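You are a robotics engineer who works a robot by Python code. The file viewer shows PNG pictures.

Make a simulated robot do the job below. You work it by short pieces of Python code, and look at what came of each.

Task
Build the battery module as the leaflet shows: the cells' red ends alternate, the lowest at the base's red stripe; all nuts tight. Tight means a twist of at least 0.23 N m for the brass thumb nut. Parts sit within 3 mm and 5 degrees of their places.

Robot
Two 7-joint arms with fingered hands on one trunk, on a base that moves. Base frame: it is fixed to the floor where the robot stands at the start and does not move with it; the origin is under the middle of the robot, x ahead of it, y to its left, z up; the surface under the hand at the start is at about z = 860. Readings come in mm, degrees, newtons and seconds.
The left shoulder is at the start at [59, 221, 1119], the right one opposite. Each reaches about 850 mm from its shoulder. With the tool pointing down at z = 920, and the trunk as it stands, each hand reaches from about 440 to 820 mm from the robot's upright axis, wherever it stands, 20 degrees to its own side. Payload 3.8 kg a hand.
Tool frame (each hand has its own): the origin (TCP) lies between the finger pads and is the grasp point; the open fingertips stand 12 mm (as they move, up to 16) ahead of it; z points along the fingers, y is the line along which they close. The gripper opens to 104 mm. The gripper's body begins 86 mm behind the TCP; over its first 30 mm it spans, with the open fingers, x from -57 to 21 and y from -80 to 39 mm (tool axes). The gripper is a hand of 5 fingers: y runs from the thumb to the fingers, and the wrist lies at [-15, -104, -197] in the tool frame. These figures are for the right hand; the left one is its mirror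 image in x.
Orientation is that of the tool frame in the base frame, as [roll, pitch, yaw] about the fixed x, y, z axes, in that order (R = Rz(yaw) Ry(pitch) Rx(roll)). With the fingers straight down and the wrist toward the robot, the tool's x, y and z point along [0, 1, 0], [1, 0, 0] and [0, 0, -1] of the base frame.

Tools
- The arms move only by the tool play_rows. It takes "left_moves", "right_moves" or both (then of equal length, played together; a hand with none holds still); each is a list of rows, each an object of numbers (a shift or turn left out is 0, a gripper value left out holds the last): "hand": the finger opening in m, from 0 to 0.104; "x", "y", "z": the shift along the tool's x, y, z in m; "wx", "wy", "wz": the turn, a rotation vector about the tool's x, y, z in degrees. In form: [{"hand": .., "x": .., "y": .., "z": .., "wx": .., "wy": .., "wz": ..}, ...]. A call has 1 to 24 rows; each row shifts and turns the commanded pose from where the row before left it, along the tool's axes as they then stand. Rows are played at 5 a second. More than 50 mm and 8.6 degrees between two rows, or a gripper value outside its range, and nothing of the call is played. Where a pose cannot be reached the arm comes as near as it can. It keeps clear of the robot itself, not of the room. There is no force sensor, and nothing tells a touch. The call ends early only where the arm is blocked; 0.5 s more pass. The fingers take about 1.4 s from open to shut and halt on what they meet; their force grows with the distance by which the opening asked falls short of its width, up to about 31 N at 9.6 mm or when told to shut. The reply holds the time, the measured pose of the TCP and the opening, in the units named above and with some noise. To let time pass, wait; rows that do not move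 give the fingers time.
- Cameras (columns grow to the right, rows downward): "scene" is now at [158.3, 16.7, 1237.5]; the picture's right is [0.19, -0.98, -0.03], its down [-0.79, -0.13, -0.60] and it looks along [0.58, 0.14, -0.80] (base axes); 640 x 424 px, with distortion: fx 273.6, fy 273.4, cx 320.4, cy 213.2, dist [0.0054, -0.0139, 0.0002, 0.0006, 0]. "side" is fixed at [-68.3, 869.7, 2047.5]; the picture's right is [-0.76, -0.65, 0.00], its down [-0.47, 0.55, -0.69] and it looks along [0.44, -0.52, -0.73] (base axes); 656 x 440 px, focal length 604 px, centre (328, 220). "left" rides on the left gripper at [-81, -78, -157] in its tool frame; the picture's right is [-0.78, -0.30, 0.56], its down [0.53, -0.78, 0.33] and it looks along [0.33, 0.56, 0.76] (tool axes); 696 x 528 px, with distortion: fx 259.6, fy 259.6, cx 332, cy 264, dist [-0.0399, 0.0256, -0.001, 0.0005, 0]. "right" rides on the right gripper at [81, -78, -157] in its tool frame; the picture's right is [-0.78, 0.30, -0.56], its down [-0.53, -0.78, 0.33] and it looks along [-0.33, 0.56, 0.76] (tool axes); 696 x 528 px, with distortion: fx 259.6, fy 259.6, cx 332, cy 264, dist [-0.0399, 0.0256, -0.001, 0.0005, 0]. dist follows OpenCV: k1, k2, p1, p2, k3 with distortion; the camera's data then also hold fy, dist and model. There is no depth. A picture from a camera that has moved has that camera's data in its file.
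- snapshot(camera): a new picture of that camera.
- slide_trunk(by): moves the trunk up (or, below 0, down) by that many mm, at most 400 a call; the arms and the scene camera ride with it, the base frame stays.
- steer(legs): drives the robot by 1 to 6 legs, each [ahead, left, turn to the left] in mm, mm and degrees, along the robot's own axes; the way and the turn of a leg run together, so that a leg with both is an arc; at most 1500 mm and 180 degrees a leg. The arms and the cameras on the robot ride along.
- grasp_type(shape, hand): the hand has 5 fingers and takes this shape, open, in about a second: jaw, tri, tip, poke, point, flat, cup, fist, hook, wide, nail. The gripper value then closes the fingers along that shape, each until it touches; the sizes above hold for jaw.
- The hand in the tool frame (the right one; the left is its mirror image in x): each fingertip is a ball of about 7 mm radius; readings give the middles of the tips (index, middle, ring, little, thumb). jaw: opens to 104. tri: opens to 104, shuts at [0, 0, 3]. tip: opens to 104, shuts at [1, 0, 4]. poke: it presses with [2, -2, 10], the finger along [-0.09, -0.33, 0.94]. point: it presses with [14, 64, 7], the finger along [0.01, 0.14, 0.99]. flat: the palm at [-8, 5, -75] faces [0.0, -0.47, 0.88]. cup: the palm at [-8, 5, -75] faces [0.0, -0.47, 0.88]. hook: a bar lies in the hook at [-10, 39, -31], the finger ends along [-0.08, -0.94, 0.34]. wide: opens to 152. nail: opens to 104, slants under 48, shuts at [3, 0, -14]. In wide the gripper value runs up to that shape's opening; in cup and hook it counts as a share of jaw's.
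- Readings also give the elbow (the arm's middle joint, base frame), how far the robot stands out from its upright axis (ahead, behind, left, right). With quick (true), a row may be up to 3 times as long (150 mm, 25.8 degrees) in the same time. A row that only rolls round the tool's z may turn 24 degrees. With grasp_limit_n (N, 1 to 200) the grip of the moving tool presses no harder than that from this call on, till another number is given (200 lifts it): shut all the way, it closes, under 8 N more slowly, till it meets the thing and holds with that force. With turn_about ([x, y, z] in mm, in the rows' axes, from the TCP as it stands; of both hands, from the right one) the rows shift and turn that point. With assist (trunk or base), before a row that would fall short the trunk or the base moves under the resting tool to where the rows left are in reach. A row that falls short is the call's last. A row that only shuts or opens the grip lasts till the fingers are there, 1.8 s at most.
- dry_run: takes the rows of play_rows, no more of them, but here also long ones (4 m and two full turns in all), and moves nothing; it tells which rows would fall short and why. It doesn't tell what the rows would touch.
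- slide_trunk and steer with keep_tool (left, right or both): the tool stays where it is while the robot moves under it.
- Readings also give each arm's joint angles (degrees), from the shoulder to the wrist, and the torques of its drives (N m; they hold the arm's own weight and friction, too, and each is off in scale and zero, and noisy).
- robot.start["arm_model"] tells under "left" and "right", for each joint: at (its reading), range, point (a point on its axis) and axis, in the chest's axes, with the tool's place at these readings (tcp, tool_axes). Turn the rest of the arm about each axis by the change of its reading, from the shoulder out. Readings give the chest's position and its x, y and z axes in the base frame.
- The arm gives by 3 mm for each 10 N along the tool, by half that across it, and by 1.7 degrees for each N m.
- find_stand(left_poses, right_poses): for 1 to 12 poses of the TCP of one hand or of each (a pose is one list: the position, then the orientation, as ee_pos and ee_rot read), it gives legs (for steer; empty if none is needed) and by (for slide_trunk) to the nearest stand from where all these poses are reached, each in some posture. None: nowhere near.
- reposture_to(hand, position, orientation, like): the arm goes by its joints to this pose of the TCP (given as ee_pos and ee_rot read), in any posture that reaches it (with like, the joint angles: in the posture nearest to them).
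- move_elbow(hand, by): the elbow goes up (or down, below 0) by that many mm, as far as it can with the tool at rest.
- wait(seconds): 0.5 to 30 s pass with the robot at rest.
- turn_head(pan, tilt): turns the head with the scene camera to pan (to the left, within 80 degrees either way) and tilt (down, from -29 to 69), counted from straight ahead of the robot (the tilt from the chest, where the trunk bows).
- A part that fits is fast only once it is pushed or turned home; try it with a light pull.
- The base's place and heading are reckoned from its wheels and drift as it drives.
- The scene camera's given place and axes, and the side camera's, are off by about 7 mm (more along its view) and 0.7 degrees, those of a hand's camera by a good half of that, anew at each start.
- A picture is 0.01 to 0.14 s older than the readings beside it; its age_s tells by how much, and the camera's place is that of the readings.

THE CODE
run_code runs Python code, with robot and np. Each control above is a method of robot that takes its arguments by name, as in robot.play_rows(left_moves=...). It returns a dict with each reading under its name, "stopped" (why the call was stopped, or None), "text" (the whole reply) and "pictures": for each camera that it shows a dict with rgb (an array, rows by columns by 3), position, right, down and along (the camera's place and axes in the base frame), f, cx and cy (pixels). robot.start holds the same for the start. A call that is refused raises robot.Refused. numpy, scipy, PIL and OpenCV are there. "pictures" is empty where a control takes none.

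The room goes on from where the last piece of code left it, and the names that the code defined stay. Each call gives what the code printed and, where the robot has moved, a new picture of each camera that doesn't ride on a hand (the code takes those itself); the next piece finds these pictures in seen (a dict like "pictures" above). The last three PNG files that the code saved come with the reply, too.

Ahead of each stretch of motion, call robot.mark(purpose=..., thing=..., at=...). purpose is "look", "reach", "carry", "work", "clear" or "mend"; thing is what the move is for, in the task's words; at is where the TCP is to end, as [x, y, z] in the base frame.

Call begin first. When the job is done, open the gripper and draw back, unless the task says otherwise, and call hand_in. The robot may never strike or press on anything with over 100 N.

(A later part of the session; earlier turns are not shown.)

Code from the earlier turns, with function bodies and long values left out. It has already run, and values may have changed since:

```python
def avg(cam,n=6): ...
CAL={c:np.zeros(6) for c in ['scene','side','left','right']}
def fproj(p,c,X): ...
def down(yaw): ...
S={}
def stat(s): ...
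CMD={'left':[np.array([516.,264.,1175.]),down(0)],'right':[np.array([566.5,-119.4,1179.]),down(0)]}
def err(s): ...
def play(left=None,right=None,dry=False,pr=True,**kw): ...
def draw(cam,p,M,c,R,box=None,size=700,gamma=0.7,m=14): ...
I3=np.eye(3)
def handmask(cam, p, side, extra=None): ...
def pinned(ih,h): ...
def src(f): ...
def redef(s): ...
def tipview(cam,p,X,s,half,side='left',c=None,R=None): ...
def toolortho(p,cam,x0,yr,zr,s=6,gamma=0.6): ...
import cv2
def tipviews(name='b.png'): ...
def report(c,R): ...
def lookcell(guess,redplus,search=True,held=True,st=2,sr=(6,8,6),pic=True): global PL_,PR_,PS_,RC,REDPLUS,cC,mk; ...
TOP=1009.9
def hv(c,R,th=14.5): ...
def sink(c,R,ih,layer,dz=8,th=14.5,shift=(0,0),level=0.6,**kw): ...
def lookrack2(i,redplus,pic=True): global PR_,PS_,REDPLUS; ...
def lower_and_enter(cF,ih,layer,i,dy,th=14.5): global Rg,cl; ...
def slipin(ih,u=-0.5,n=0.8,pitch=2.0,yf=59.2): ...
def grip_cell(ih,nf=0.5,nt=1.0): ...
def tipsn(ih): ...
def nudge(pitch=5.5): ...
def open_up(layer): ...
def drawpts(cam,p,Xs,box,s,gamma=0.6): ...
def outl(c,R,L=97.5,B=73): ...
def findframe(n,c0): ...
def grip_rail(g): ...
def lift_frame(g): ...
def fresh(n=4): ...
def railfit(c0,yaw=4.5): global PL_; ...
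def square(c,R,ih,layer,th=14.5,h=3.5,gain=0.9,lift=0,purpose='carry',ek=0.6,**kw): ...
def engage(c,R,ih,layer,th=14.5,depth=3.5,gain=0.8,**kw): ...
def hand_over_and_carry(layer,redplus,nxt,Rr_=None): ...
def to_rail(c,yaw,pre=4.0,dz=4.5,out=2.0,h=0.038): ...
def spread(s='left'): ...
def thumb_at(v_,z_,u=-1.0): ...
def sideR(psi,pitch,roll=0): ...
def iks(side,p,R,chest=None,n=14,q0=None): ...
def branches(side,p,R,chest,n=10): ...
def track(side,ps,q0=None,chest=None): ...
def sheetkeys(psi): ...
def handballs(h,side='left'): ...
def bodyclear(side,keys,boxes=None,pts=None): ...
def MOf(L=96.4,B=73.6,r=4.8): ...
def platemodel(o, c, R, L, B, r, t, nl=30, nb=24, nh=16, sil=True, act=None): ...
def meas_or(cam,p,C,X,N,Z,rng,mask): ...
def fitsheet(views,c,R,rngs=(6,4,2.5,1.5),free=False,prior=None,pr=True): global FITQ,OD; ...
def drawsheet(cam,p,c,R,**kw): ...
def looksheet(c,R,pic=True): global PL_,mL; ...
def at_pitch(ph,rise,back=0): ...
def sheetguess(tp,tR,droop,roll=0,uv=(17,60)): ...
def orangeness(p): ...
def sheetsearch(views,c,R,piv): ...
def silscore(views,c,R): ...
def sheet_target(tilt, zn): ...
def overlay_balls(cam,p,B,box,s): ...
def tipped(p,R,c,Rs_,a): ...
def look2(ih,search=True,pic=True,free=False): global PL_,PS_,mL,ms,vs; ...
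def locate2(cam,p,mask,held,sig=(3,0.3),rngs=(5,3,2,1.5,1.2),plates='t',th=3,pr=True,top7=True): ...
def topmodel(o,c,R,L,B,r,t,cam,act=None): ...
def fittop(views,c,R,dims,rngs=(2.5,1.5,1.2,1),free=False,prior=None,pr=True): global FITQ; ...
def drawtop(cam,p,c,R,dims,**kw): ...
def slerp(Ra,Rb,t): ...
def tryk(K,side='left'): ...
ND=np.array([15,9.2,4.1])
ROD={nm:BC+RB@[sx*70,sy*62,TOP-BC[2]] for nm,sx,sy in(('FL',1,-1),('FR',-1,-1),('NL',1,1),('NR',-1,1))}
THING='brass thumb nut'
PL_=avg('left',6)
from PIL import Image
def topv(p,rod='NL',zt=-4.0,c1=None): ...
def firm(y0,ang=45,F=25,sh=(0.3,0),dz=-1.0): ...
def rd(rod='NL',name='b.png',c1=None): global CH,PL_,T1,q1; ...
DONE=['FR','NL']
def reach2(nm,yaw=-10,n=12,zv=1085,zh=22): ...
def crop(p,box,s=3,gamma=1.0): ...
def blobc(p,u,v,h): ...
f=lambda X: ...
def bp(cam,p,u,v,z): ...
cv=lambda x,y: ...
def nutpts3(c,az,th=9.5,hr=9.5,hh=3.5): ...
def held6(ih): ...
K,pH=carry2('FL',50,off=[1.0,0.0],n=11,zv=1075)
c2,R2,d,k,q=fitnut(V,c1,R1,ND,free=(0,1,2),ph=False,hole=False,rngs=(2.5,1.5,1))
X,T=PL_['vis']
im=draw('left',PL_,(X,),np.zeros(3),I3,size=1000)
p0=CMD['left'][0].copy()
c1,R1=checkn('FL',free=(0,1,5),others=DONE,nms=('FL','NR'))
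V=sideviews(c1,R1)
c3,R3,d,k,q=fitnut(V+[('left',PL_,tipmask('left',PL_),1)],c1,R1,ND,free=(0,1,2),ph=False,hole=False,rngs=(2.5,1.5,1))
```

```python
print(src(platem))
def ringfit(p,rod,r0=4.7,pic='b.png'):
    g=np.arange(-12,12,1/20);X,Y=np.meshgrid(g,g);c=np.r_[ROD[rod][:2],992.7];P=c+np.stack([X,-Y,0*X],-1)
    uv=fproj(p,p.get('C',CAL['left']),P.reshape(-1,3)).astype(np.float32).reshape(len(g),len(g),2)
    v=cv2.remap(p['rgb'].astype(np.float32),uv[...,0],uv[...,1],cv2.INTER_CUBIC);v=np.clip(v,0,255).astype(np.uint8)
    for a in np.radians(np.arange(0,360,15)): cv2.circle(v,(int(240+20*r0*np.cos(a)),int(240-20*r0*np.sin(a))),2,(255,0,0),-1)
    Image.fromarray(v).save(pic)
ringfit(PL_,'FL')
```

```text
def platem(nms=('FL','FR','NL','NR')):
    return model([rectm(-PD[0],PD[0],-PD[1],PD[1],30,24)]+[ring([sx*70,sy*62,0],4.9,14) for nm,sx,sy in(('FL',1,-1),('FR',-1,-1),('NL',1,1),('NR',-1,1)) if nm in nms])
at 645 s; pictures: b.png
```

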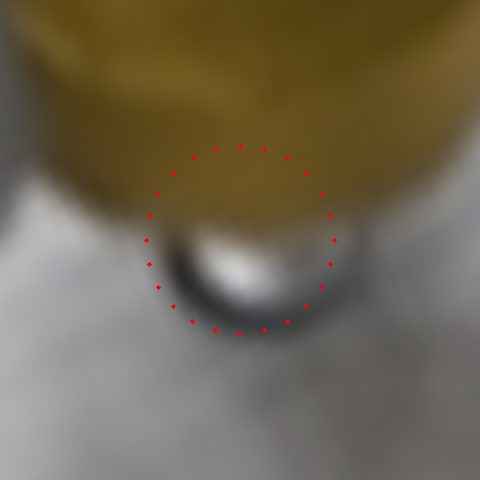

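```python
p0=CMD['left'][0].copy()
play([dict(p=p0+[0,0,-z],n=1) for z in (1.8,3.8,6.5,9.5)]);stat('left')
c1,R1=checkn('FL',free=(0,1,2,5),others=DONE,nms=('FL','NR'))
V=sideviews(c1,R1)
```

```text
left t 646.2 n 4 at [491.4, 410.3, 1022.5] err [-0.01  0.45  5.4 ] [0.19, -0.55, -0.1] w 20.8 q [68.6, 87.0, -71.0, 123.6, 48.5, -84.9, 89.5]
left [491.4, 410.3, 1022.5] [179.5, 0.3, 139.9] w 20.8 q [68.6, 87.0, -71.0, 123.6, 48.5, -84.9, 89.5] tq [4.79, 4.05, 3.19, 2.98, 0.29, -0.12, -0.15] tips [[-8.8, 16.2, 2.8], [8.4, 15.4, 3.1], [24.8, -5.4, -64.2], [37.3, -6.1, -69.4], [-0.9, -10.9, 1.3]]
loc left 30 0.13 [-2.03  1.64  1.22  0.17 -0.03  0.33]
nut-rod [ 0.57  7.43 -1.32] ray [ 0.06 -0.72] rpy [ 0.2 -0.4 11.9] 23 0.18 in hand [ 2.53  5.76 12.67] tcp-rod [-1.32  1.32 11.3 ]
at 646 s; pictures: scene, side, a.png, c.png
```

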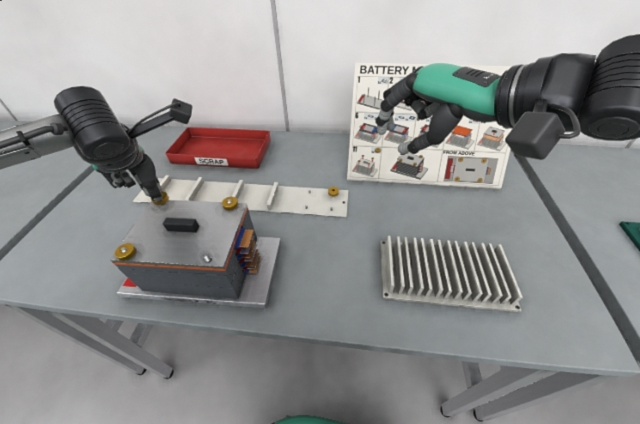

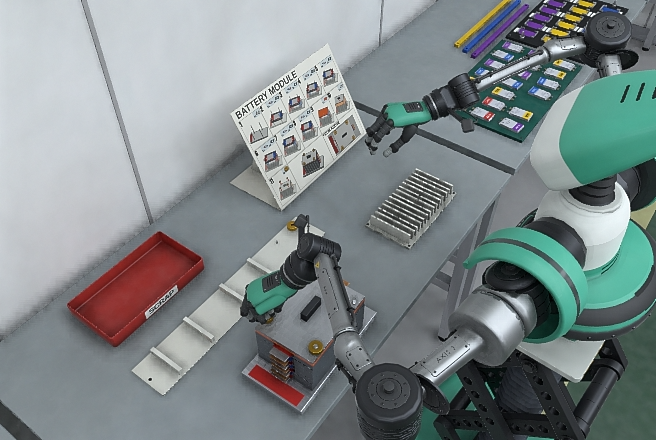

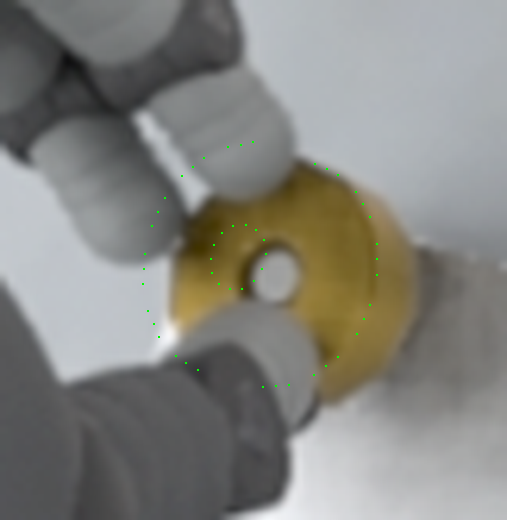

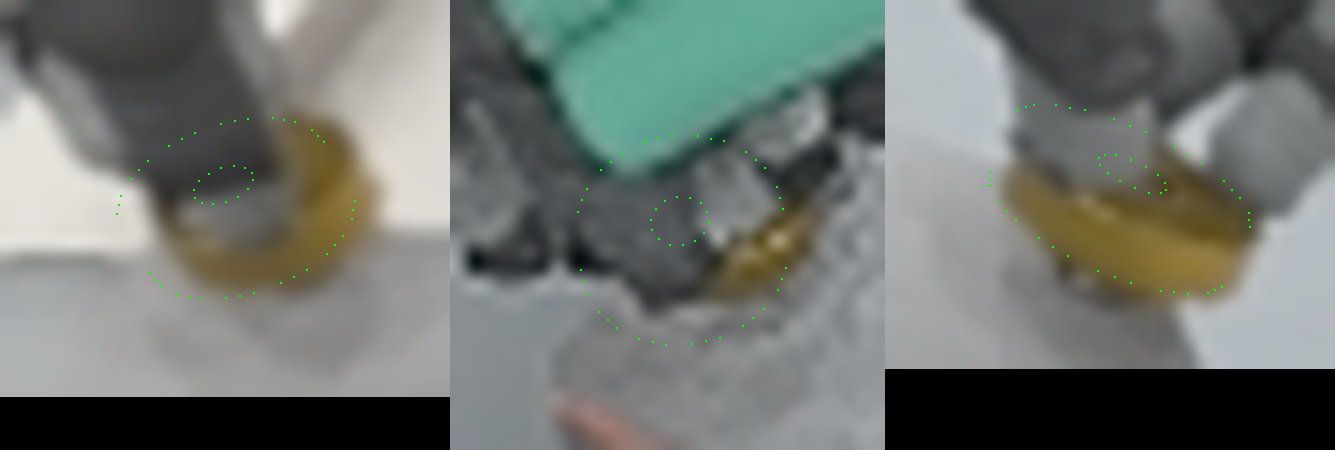

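```python
robot.mark(purpose='work',thing=THING,at=[491,411,1007])
p0=CMD['left'][0].copy()
OFFN=np.array([-0.4,0.7,0]);RODK={k:v.copy() for k,v in ROD.items()}
k1=npose('FL',50,TOP+6,h=0.042);k2=npose('FL',50,TOP+1.2,h=0.041)
play([dict(p=p0+[0,0,3],h=0.040,n=1),dict(p=p0+[0,0,3.1],h=0.043,n=1),k1,k2],grasp_limit_n=10);stat('left')
zt,ph=gauge('FL',1.3,('NR',))
o,ih,im=looknut('FL',zt=1.3,name='b.png',p=PL_)
```

```text
left t 648.0 n 4 at [490.5, 411.2, 1011.1] err [-0.1   0.24  0.  ] [0.08, -0.06, -0.1] w 40.5 q [67.6, 87.0, -71.6, 123.4, 48.0, -83.9, 90.0]
left [490.5, 411.2, 1011.1] [179.9, 0.0, 139.9] w 40.5 q [67.6, 87.0, -71.6, 123.4, 48.0, -83.9, 90.0] tq [8.13, 4.66, 6.48, 2.05, -1.03, 0.01, -0.04] tips [[-9.2, 26.8, 4.7], [8.7, 29.0, 3.9], [25.0, -7.4, -55.8], [35.9, -7.8, -62.6], [0.2, -29.5, 2.7]]
t 648.0 expected 1.3 top 1.92 phase 10.4 depth 0.84 protr 0.14 w 40.5 err [-0.1  0.2  0. ] tips [ -9.2  26.8   4.7   8.7  29.    3.9   0.2 -29.5   2.7]
phase [(11.6, 0.14, 14.8), (12.3, 0.19, 14.3)] area 37.8 in hand (camera) [-3.7  0.4 -0.6] (arm) [-0.6  0.6 -0.1] err [0.2 0.1 0. ]
at 648 s; pictures: scene, side, a.png, b.png
```

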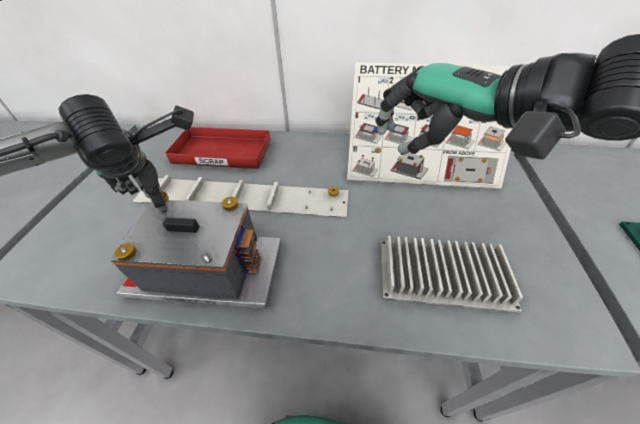

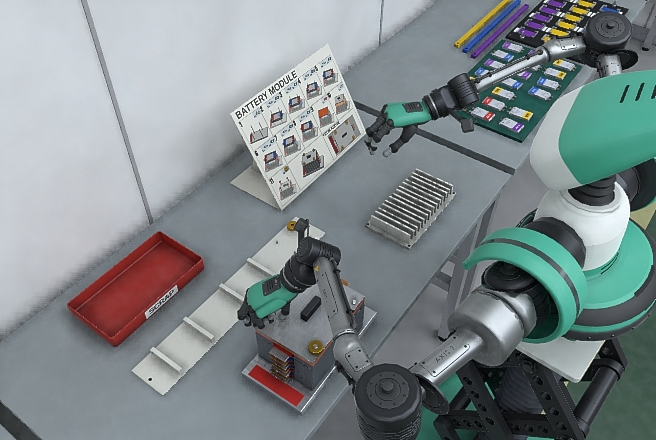

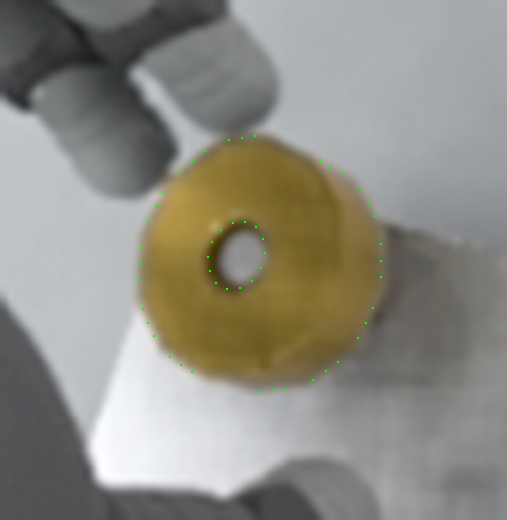

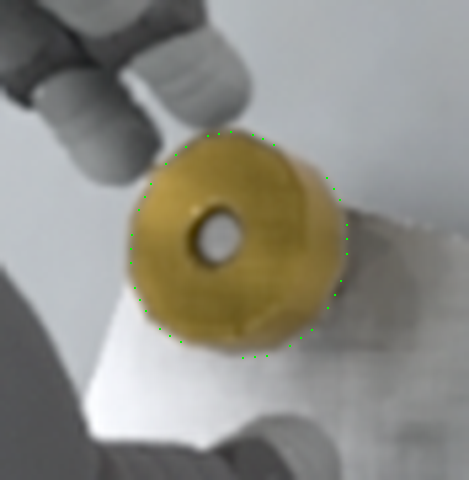

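```python
DXY=np.array([1.7,-1.4])
def npose(rod,yaw,z,**k):
    R=down(yaw);return dict(p=np.r_[(ROD[rod]-R@OFFN)[:2]+DXY,z],R=R,n=1,**k)
K=[npose('FL',50,TOP+1.3,h=0.034)]+closek('FL',50,TOP+1.1)+turnk('FL',50,-130,TOP+0.7,TOP-0.1)+[npose('FL',-129.5,TOP-0.1,h=0.041)]
play(K,grasp_limit_n=12);stat('left')
o,ih,im=looknut('FL',zt=0.7,name='b.png')
```

```text
left t 651.8 n 12 at [491.8, 411.4, 1009.5] err [-2.01  1.27 -0.3 ] [-0.19, -0.23, 0.1] w 24.9 q [79.1, 63.5, -76.6, 67.0, 115.0, -109.5, -121.5]
left [491.8, 411.4, 1009.5] [180.0, -0.3, -39.4] w 24.9 q [79.1, 63.5, -76.6, 67.0, 115.0, -109.5, -121.5] tq [12.26, 3.01, 5.05, 2.44, 0.25, -0.87, 0.06] tips [[-8.7, 21.2, 4.0], [8.1, 19.2, 4.3], [24.6, -5.6, -66.6], [36.8, -5.4, -70.3], [2.7, -22.1, 2.7]]
phase [(14.1, 0.12, 14.7), (14.2, 0.2, 14.1)] area 34.6 in hand (camera) [ 3.2 -3.9 -1.6] (arm) [-0.2  0.4 -1.1] err [-2.4  0.3  0.3]
at 652 s; pictures: scene, side, b.png
```

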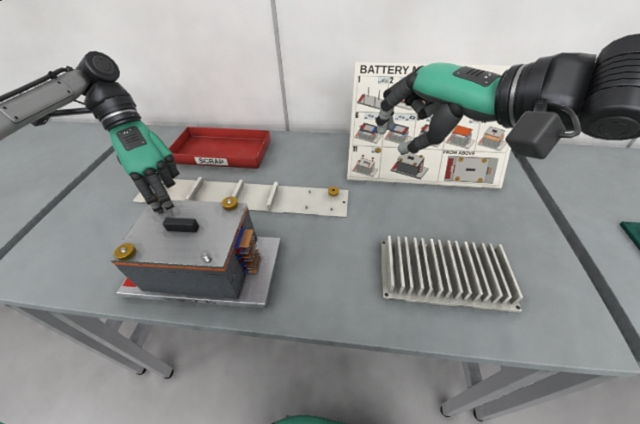

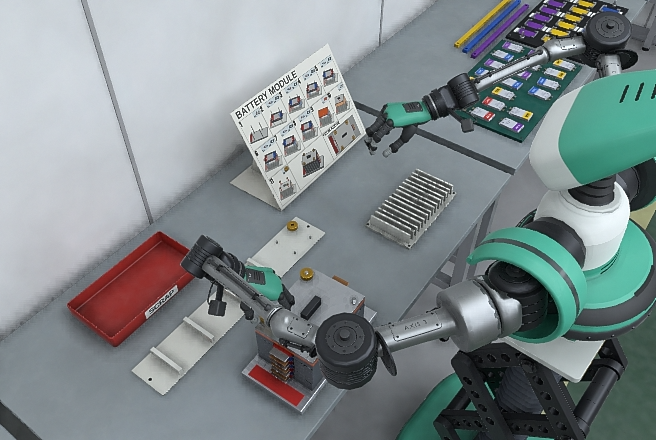

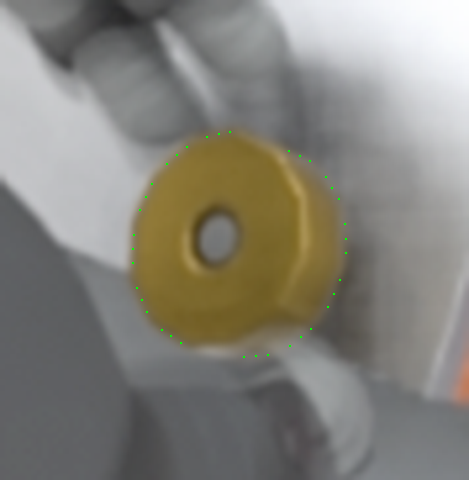

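```python
def backc(rod,ya,y0,z0,z1,D1,h=0.041):
    global DXY
    D0=DXY.copy();n=int(np.ceil(abs(y0-ya)/23.5));K=[]
    for i in range(1,n+1): DXY=D0+(np.array(D1)-D0)*i/n;K.append(npose(rod,ya+(y0-ya)*i/n,z0+(z1-z0)*i/n,h=h))
    return K
K=backc('FL',-129.5,50,TOP-0.1,TOP+0.6,(3.9,-1.5));K[-1]['h']=0.037;print(maxstep(K))
play(K);stat('left')
o,ih,im=looknut('FL',zt=0.7,name='b.png');print('depth',tipdepth(PL_,'FL',0.7)[0],protr(PL_,'FL',0.7))
```

```text
(np.float64(0.5), np.float64(22.4))
left t 654.4 n 8 at [494.1, 408.9, 1011.5] err [-0.4  -0.56  1.  ] [-0.08, -0.72, 0.3] w 36.2 q [67.2, 86.4, -71.3, 123.0, 47.4, -83.8, 90.9]
left [494.1, 408.9, 1011.5] [179.6, 0.6, 140.3] w 36.2 q [67.2, 86.4, -71.3, 123.0, 47.4, -83.8, 90.9] tq [8.21, 4.85, 6.62, 1.87, -1.02, -0.12, -0.11] tips [[-9.5, 23.5, 3.0], [8.8, 24.2, 2.9], [24.8, -7.4, -56.1], [34.5, -7.2, -63.1], [-0.2, -22.2, 1.8]]
phase [(14.6, 0.16, 14.9), (0.6, 0.9, 14.0)] area 38.2 in hand (camera) [ 1.1 -1.   0.6] (arm) [3.6 0.  0.9] err [-0.1 -0.7 -1. ]
depth 0.51 (np.float64(-1.66), np.float64(-4.37))
at 654 s; pictures: scene, side, b.png
```

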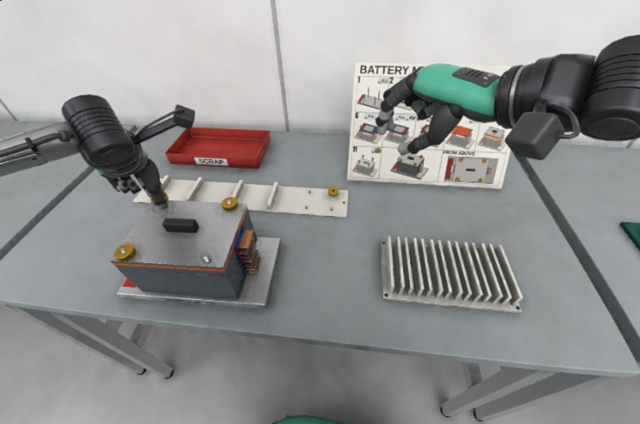

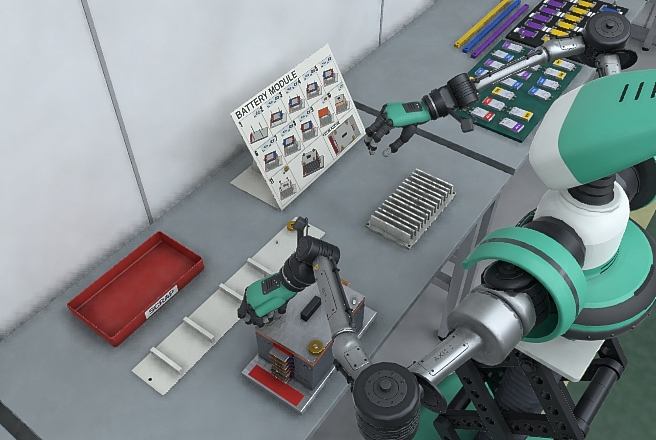

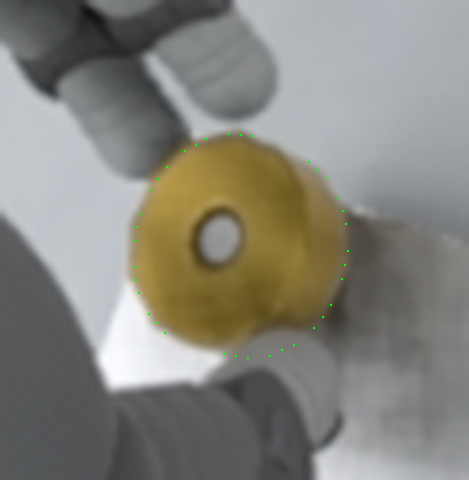

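```python
OFFN=np.array([-1.4,2.0,0]);zt=0.7
def cyc(rod,y0,y1,zt,n,zmin=-3.0,zoff=-0.5,hb=0.041):
    # n half turns; starts and ends with the fingers just open at y0
    for k in range(n):
        z=TOP+max(zt+zoff,zmin);zt-=1.25*abs(y1-y0)/360;z1=TOP+max(zt+zoff,zmin)
        K=[npose(rod,y0,z+0.05,h=0.0)]+turnk(rod,y0,y1,z-0.2,z1-0.2)+[npose(rod,y1+0.5,z1-0.2,h=hb)]
        m=int(np.ceil(abs(y0-y1)/23.5));K+=[npose(rod,y1+(y0-y1)*i/m,z1-0.2+0.2*i/m) for i in range(1,m+1)];K[-1]['h']=0.037
        play(K,pr=False)
    return zt
zt=cyc('FL',50,-130,zt,3);stat('left')
o,ih,im=looknut('FL',zt=zt,name='b.png');print(zt,'depth',tipdepth(PL_,'FL',zt)[0],protr(PL_,'FL',zt))
```

```text
left [491.0, 409.1, 1009.5] [179.7, 0.2, 140.1] w 36.7 q [62.4, 86.4, -66.4, 123.3, 47.2, -84.2, 90.4] tq [8.7, 5.32, 6.47, 1.83, -1.0, -0.13, -0.1] tips [[-9.1, 24.7, 3.9], [8.7, 24.8, 4.1], [24.5, -7.7, -55.9], [35.8, -7.9, -61.0], [0.8, -24.4, 3.4]]
phase [(11.0, 0.11, 15.1), (14.0, 0.3, 13.0)] area 46.3 in hand (camera) [-0.5  1.2 -1. ] (arm) [1.1 1.9 0.8] err [ 1.4 -1.2 -1.3]
-1.175 depth -0.34 (np.float64(0.0), np.float64(-4.08))
at 670 s; pictures: scene, side, b.png
```

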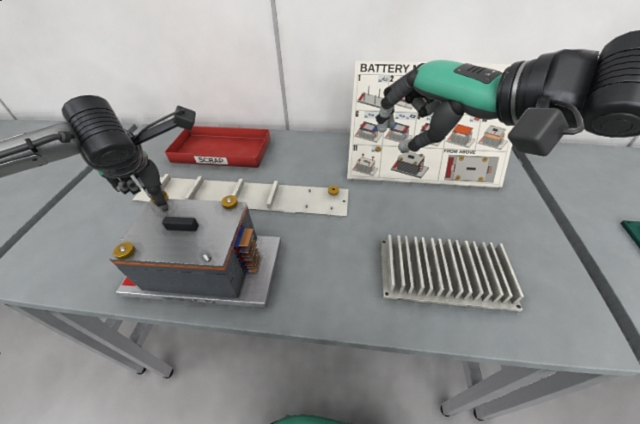

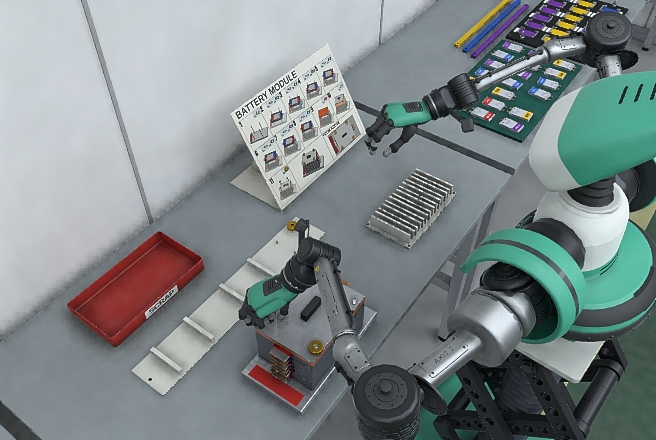

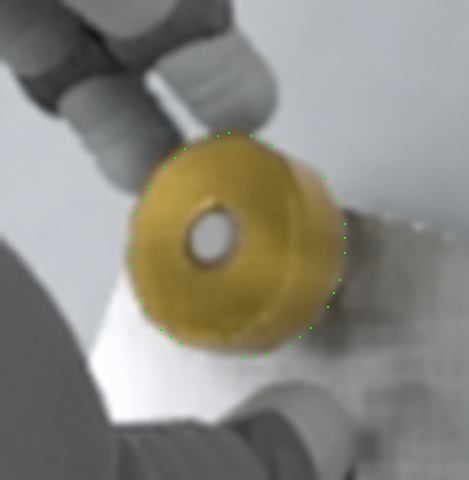

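```python
zt=cyc('FL',50,-130,-0.9,4);stat('left')
o,ih,im=looknut('FL',zt=zt,name='b.png');print(zt,protr(PL_,'FL',zt))
def heights(rods):
    V=[]
    for cam in ('scene','side','right'):
        p=avg(cam,6);locate4(cam,p,ballmask(cam,p,handmask(cam,p,'left'),[(ROD[o]-[0,0,8],19) for o in set(DONE+list(rods))]),sig=(2,0.3),rngs=(3,2,1.5,1.2),nms=[k for k in ROD if k not in DONE and k not in rods],pr=False);V.append((cam,p,tipmask(cam,p),1))
    for r in rods:
        c1,R1,d,k,q=fitnut(V,ROD[r]+[0,0,-3.4],I3,ND,free=(2,),hole=False,ph=False);print(r,(c1-ROD[r]).round(2),k,round(q,2))
    return V
V=heights(['FL','FR','NL'])
```

```text
left [490.2, 408.8, 1005.5] [179.8, 0.3, 140.0] w 35.7 q [55.9, 85.9, -60.7, 122.9, 46.5, -84.0, 90.6] tq [8.15, 5.77, 5.99, 2.09, -0.77, -0.14, -0.13] tips [[-7.1, 25.0, 4.1], [9.4, 25.0, 4.1], [25.0, -7.3, -56.1], [36.0, -8.5, -63.2], [-0.3, -22.7, 2.3]]
phase [(22.3, 0.14, 15.8), (7.9, 0.22, 13.3)] area 65.9 in hand (camera) [-0.4  1.2 -1. ] (arm) [ 0.7  2.6 -1. ] err [ 1.9 -2.   1.4]
-3.4 (np.float64(3.57), np.float64(-3.11))
FL [ 0.    0.   -2.93] 41 0.33
FR [ 0.    0.   -3.84] 92 0.28
NL [ 0.    0.   -3.02] 92 0.25
at 690 s; pictures: scene, side, b.png
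```

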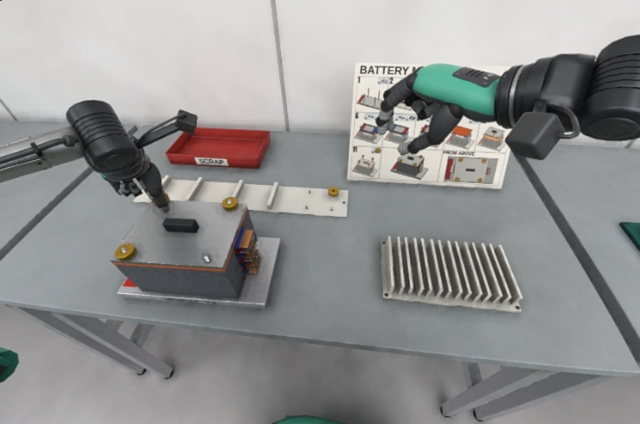

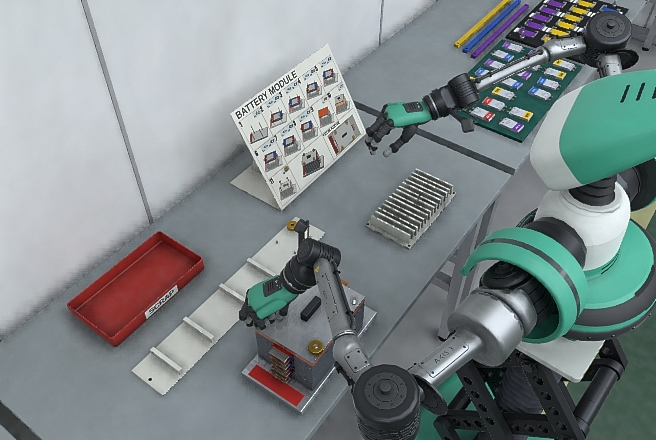

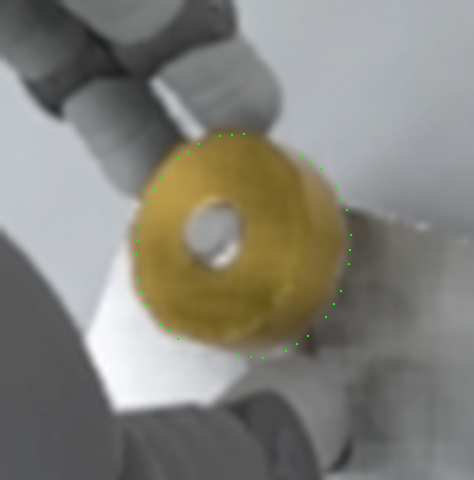

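```python
def feel(rod,y0,y1,z,seg=60,F=13,close=True,thr=-4.5):
    y=y0;K=[npose(rod,y0,z+0.05,h=0.0)] if close else []
    while y>y1+1:
        yb=max(y1,y-seg);K+=turnk(rod,y,yb,z,z);play(K,grasp_limit_n=F,pr=False);K=[];y=yb
        t=np.array(S['left_fingertips'])[[0,1,4]];print(y,'t',S['t'],'w',S['left_gripper_width'],t.ravel(),'err',(err('left')[0]@CMD['left'][1]).round(1),'tq',S['left_joint torques'][4:])
        if t[2,0]<thr or S['left_gripper_width']<16 or t[1,1]<10: return y,True
    return y,False
y,stuck=feel('FL',50,-130,TOP-3.0,seg=90);print(y,stuck,S['left_elbow']);o=rd('FL')
```

```text
-40 t 691.9 w 15.2 [ -9.   15.5   4.3   8.4  13.6   2.8  -0.6 -12.9   1.9] err [-0.5 -1.4  1.4] tq [0.35, 0.49, -0.03]
-40 True [98.4, 515.0, 1254.7]
t 691.9 w 15.2 tq [ 7.65  5.36  7.13  2.23  0.35  0.49 -0.03] tips [ -9.   15.5   4.3   8.4  13.6   2.8  -0.6 -12.9   1.9] err [-0.5 -1.4  1.4] z 1005.5
phase [(13.7, 0.2, 15.0), (19.1, 0.11, 13.1)] area 70.4 in hand (camera) [ 0.2  0.2 -0.4] (arm) [-2.2 -0.5 -0.4] err [-0.5 -1.4  1.4]
at 692 s; pictures: scene, side, b.png
```

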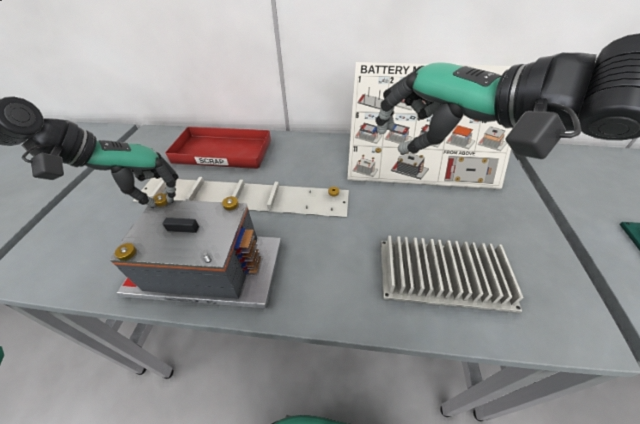

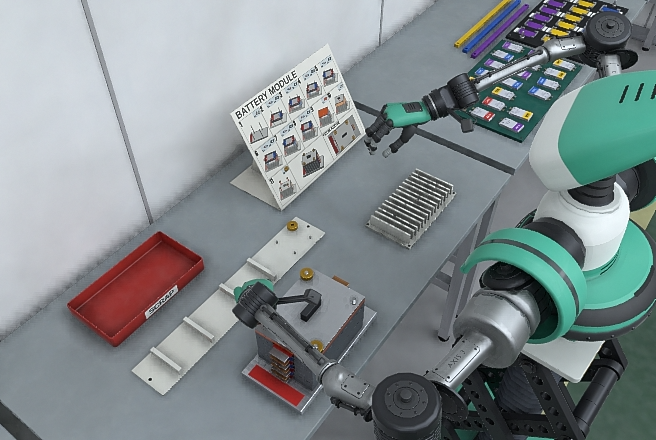

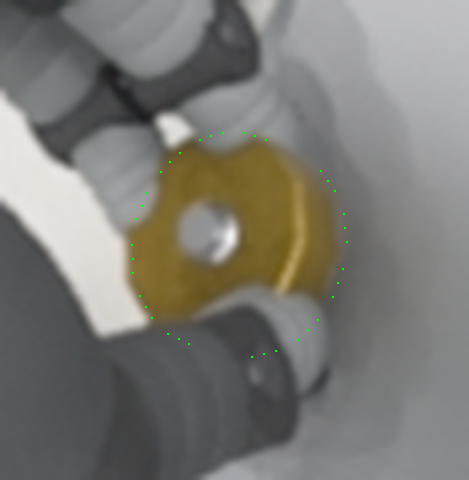

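```python
def feel(rod,y0,y1,z,seg=60,F=13,close=True,thr=-4.5):
    y=y0;K=[npose(rod,y0,z+0.05,h=0.0)] if close else []
    while y>y1+1:
        yb=max(y1,y-seg);K+=turnk(rod,y,yb,z,z);play(K,grasp_limit_n=F,pr=False);K=[];y=yb
        t=np.array(S['left_fingertips'])[[0,1,4]];print(y,'t',S['t'],'w',S['left_gripper_width'],t.ravel(),'err',(err('left')[0]@CMD['left'][1]).round(1),'tq',S['left_joint torques'][4:])
        if t[2,0]<thr or t[1,1]<9 or t[0,1]<9: return y,True
    return y,False
y,stuck=feel('FL',-40,-130,TOP-3.0,seg=90,close=False);print(y,stuck);o=rd('FL')
```

```text
-130 t 693.3 w 15.1 [-10.4  14.6   4.4   9.   11.6   2.7  -3.4 -14.2   3.4] err [-1.   0.3  0.6] tq [0.53, -0.52, -0.08]
-130 False
t 693.3 w 15.1 tq [12.64  3.03  4.67  3.23  0.53 -0.52 -0.08] tips [-10.4  14.6   4.4   9.   11.6   2.7  -3.4 -14.2   3.4] err [-1.   0.3  0.6] z 1006.3
phase [(11.2, 0.23, 14.5), (20.1, 0.17, 13.2)] area 69.4 in hand (camera) [-1.7 -0.4 -0.7] (arm) [-4.4  3.1  0.4] err [-1.   0.3  0.6]
at 693 s; pictures: scene, side, b.png
```

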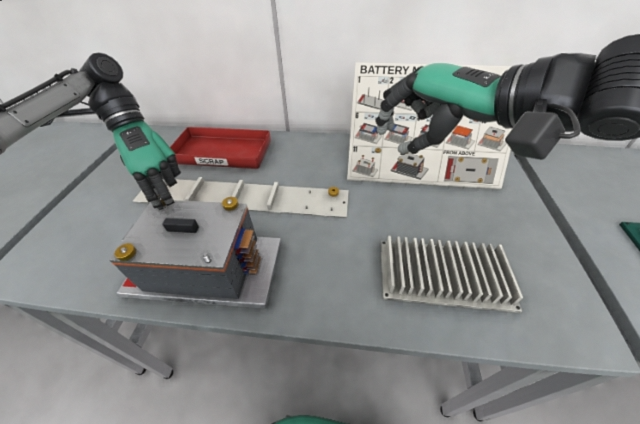

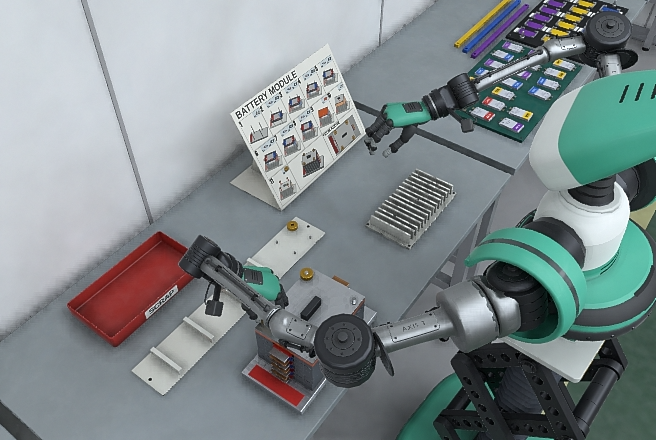

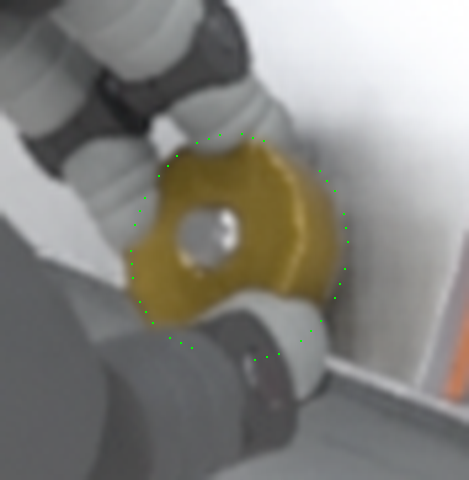

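```python
def rewind(rod,ya,y0,z,hb=0.041):
    m=int(np.ceil(abs(y0-ya)/23.5));K=[npose(rod,ya+0.5,z,h=hb)]+[npose(rod,ya+(y0-ya)*i/m,z) for i in range(1,m+1)];K[-1]['h']=0.037
    play(K,pr=False)
rewind('FL',-130,50,TOP-3.0)
o,ih,im=looknut('FL',name=None)
ims=[topv(PL_,'FL')];y=50;close=True
for k in range(4):
    y,stuck=feel('FL',y,y-45,TOP-3.0,seg=45,close=close);close=False;rd('FL');ims.append(topv(PL_,'FL'))
    if stuck: break
Image.fromarray(np.hstack([cv2.resize(i,(360,360)) for i in ims])).save('a.png')
```

```text
phase [(4.6, 0.1, 15.6), (5.8, 0.26, 13.4)] area 66.8 in hand (camera) [-0.9 -0.5 -0.4] (arm) [ 0.8  0.1 -0.3] err [1.7 0.5 1.3]
5 t 697.4 w 17.0 [-10.2  14.9   5.5   8.4  15.3   4.2   0.1 -18.6   3.1] err [ 0.1 -0.4 -0.4] tq [-0.54, 0.12, -0.09]
t 697.4 w 17.0 tq [ 5.33  8.01  5.49  1.67 -0.54  0.12 -0.09] tips [-10.2  14.9   5.5   8.4  15.3   4.2   0.1 -18.6   3.1] err [ 0.1 -0.4 -0.4] z 1007.3
phase [(12.5, 0.09, 15.8), (14.4, 0.27, 13.3)] area 72.8 in hand (camera) [ 0.9 -0.5  0.9] (arm) [ 0.3 -1.3  1.4] err [ 0.1 -0.4 -0.4]
-40 t 698.6 w 12.2 [ -8.9  12.9   5.1  10.6  11.    3.5  -1.1 -15.2   1.8] err [-0.6  0.6  0.8] tq [-0.31, -0.05, -0.13]
t 698.6 w 12.2 tq [ 6.16  8.43  5.76  0.82 -0.31 -0.05 -0.13] tips [ -8.9  12.9   5.1  10.6  11.    3.5  -1.1 -15.2   1.8] err [-0.6  0.6  0.8] z 1006.1
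phase [(0.3, 0.16, 15.4), (1.1, 0.16, 13.2)] area 74.1 in hand (camera) [-0.  -1.9  0.7] (arm) [-2.1 -2.6  0.2] err [-0.6  0.6  0.8]
-85 t 699.5 w 11.2 [-10.6  13.7   5.6  10.6  11.    3.5  -2.1 -14.9   1.9] err [-1.4  0.2 -1.4] tq [-0.54, -0.08, -0.14]
t 699.5 w 11.2 tq [ 8.44  7.43  4.64  1.61 -0.54 -0.08 -0.14] tips [-10.6  13.7   5.6  10.6  11.    3.5  -2.1 -14.9   1.9] err [-1.4  0.2 -1.4] z 1008.3
phase [(14.1, 0.21, 15.6), (17.1, 0.18, 13.3)] area 73.7 in hand (camera) [-0.9 -1.7  0.5] (arm) [-3.7 -0.1  2.4] err [-1.4  0.2 -1.4]
-130 t 700.7 w 11.3 [-10.6  13.7   5.6  10.6  11.    3.5  -1.5 -14.3   1.8] err [-0.8  0.5  0.1] tq [-0.54, 0.38, -0.16]
t 700.7 w 11.3 tq [10.91  4.55  3.74  2.19 -0.54  0.38 -0.16] tips [-10.6  13.7   5.6  10.6  11.    3.5  -1.5 -14.3   1.8] err [-0.8  0.5  0.1] z 1006.8
phase [(25.9, 0.24, 15.5), (0.3, 0.17, 13.5)] area 73.5 in hand (camera) [-0.4 -0.8  1.7] (arm) [-4.6  2.9  0.9] err [-0.8  0.5  0.1]
at 701 s; pictures: scene, side, b.png, a.png
```

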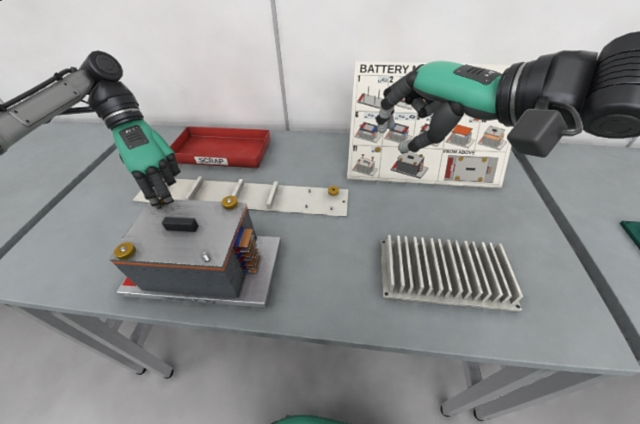

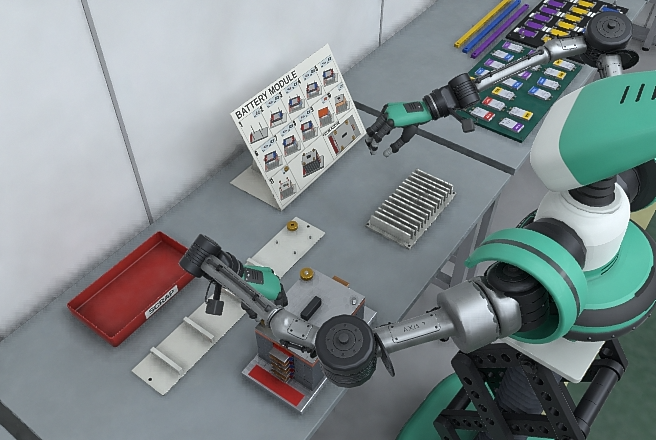

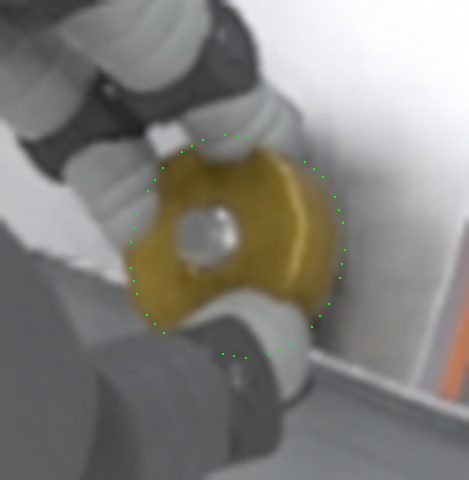

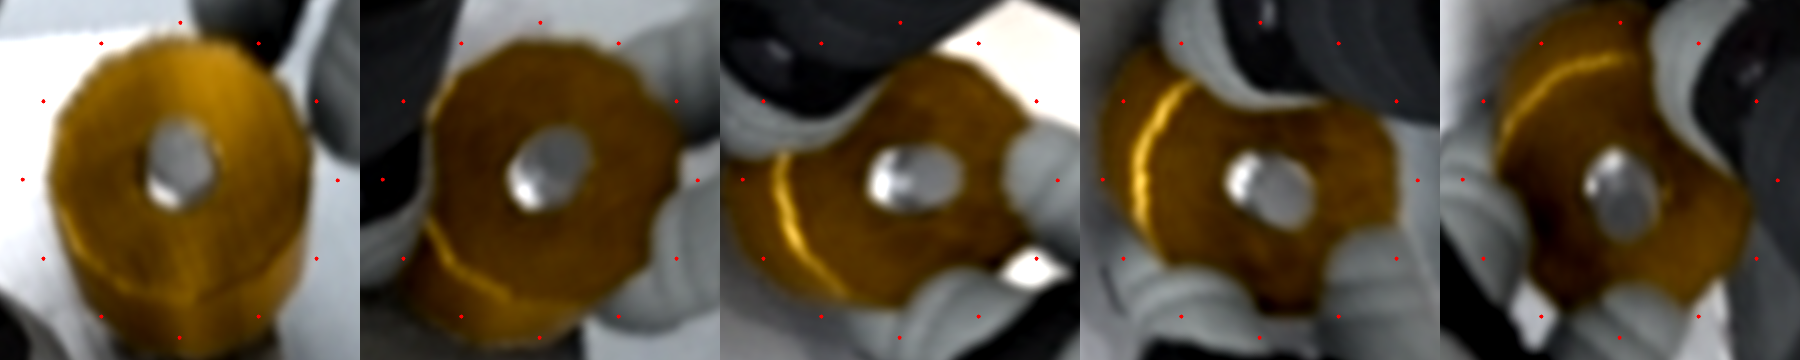

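```python
def rewind(rod,ya,y0,z,hb=0.041):
    m=int(np.ceil(abs(y0-ya)/23.5));K=[npose(rod,ya,z+0.05,h=hb),npose(rod,ya+0.5,z)]+[npose(rod,ya+(y0-ya)*i/m,z) for i in range(1,m+1)];K[-1]['h']=0.036
    play(K,pr=False)
def feel(rod,y0,y1,z,seg=60,F=13,close=True,thr=-4.5):
    y=y0;K=[npose(rod,y0,z+0.1,h=0.012),npose(rod,y0,z+0.05,h=0.0)] if close else []
    while y>y1+1:
        yb=max(y1,y-seg);K+=turnk(rod,y,yb,z,z);play(K,grasp_limit_n=F,pr=False);K=[];y=yb
        t=np.array(S['left_fingertips'])[[0,1,4]]
        if t[2,0]<thr or t[1,1]<7 or t[0,1]<7: return y,True
    return y,False
def feelstroke(rod,y0,y1,z,F=12):
    o,ih,im=looknut(rod,name=None)
    ims=[topv(PL_,rod)];y=y0;close=True
    while y>y1+1:
        y,stuck=feel(rod,y,y-45,z,seg=45,close=close,F=F);close=False;print('yaw',y);rd(rod);ims.append(topv(PL_,rod))
        if stuck: break
    Image.fromarray(np.hstack([cv2.resize(i,(360,360)) for i in ims])).save('a.png');return y,stuck
rewind('FL',-130,50,TOP-3.2)
y,stuck=feelstroke('FL',50,-130,TOP-3.2)
```

```text
phase [(29.7, 0.1, 15.3), (28.3, 0.13, 13.5)] area 72.3 in hand (camera) [ 0.1  0.1 -0.3] (arm) [ 1.9  0.7 -1. ] err [ 0.6 -0.   1.8]
yaw 5
t 705.8 w 14.0 tq [ 5.63  7.18  6.    0.92 -0.77  0.56 -0.09] tips [-10.   17.6   4.3   8.6  15.9   4.5  -0.5 -14.3   3.6] err [ 1.1 -3.1 -0. ] z 1006.7
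phase [(16.3, 0.16, 15.4), (15.6, 0.16, 13.3)] area 76.8 in hand (camera) [-0.6  0.5  0.3] (arm) [-0.7  1.3  0.8] err [ 1.1 -3.1 -0. ]
yaw -40
t 706.9 w 10.9 tq [ 7.21  6.21  6.79  2.44  0.31  0.48 -0.01] tips [-10.5  16.9   5.1   9.   12.1   3.4  -4.4 -11.5   3.3] err [ 0.8 -2.8 -0.1] z 1006.8
phase [(24.5, 0.21, 15.8), (13.6, 0.14, 13.6)] area 81.9 in hand (camera) [-0.7  1.5  1.4] (arm) [-3.6  0.8  0.9] err [ 0.8 -2.8 -0.1]
yaw -85
t 708.1 w 10.9 tq [ 8.88  5.15  5.08  3.11  0.58 -0.86  0.02] tips [-10.   16.1   4.1  10.   12.4   3.1  -4.5 -12.4   3.3] err [ 0.  -2.4 -0.1] z 1006.8
phase [(10.0, 0.42, 16.2), (29.4, 0.19, 13.6)] area 81.9 in hand (camera) [-1.1  1.1  0.7] (arm) [-5.2  2.6  0.9] err [ 0.  -2.4 -0.1]
yaw -130
t 709.1 w 10.9 tq [10.58  5.49  3.54  2.59 -0.13 -1.76 -0.02] tips [ -9.2  16.6   5.3   9.2   9.9   2.8  -9.1 -12.6   3.5] err [ 0.8 -0.9  0.9] z 1005.8
phase [(27.3, 0.49, 15.7), (24.0, 0.18, 13.8)] area 80.3 in hand (camera) [-3.4  0.2 -0.7] (arm) [-6.2  4.2 -0.1] err [ 0.8 -0.8  0.9]
at 709 s; pictures: scene, side, b.png, a.png
```

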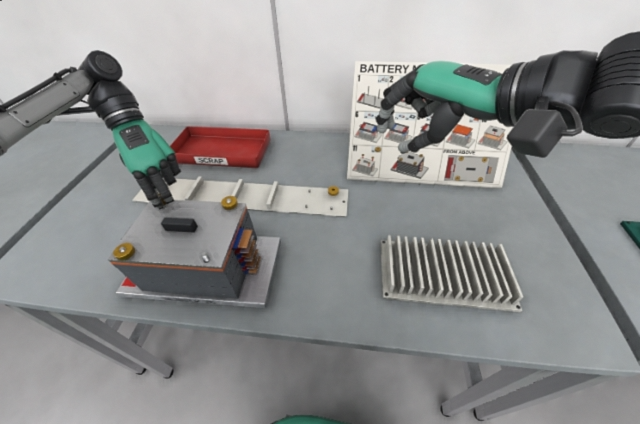

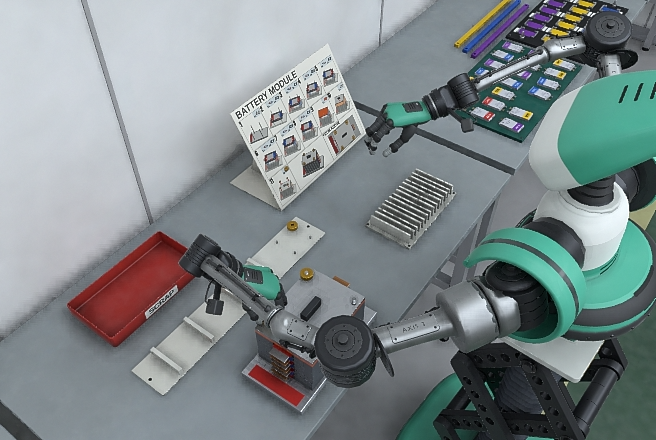

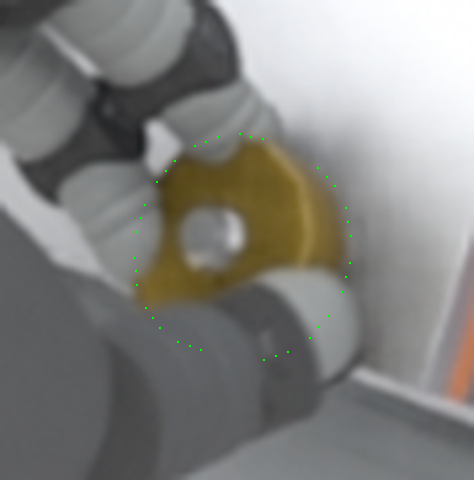

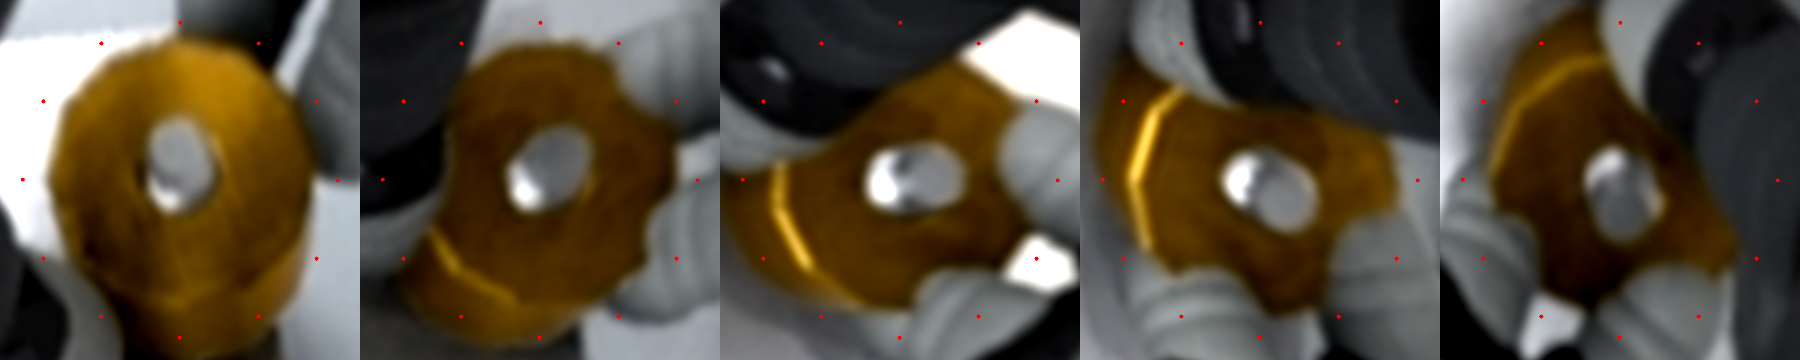

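```python
rewind('FL',-130,20,TOP-3.2);stat('left')
def probe(rod,y0,z,angs=(15,45),F=7):
    o,ih,im=looknut(rod,name=None);ims=[topv(PL_,rod)];y=y0;K=[npose(rod,y0,z+0.15,h=0.02),npose(rod,y0,z+0.1,h=0.0),npose(rod,y0,z+0.05,h=0.0)]
    for a in angs:
        K+=turnk(rod,y,y-a,z,z);y-=a;play(K,grasp_limit_n=F,pr=False);K=[];print('yaw',y);rd(rod);ims.append(topv(PL_,rod))
    Image.fromarray(np.hstack([cv2.resize(i,(420,420)) for i in ims])).save('a.png');return y
y=probe('FL',20,TOP-3.2,angs=(15,))
```

```text
left [489.9, 410.8, 1006.3] [179.9, 0.0, 110.1] w 34.9 q [53.0, 97.1, -60.6, 123.5, 55.6, -56.7, 60.8] tq [6.11, 7.6, 5.87, 1.69, -0.64, 0.21, -0.09] tips [[-9.1, 24.9, 4.3], [9.0, 24.7, 4.3], [25.3, -6.8, -56.4], [36.9, -7.7, -61.8], [-0.2, -26.3, 3.3]]
phase [(11.5, 0.14, 15.1), (14.2, 0.14, 13.5)] area 77.1 in hand (camera) [-1.7  1.1 -1.2] (arm) [-0.1  1.5  0.4] err [ 1.4 -2.7  0.4]
yaw 5
t 717.1 w 18.9 tq [ 6.04  8.4   6.32  1.44 -0.62  0.21 -0.08] tips [ -9.   15.7   4.    9.3  14.    2.8  -1.6 -14.3   1.6] err [ 2.6 -2.3  2.8] z 1003.9
phase [(9.8, 0.12, 15.4), (12.3, 0.27, 13.6)] area 81.8 in hand (camera) [-1.1  0.5 -0.8] (arm) [-2.2  0.6 -2. ] err [ 2.6 -2.3  2.8]
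at 717 s; pictures: scene, side, b.png, a.png
```

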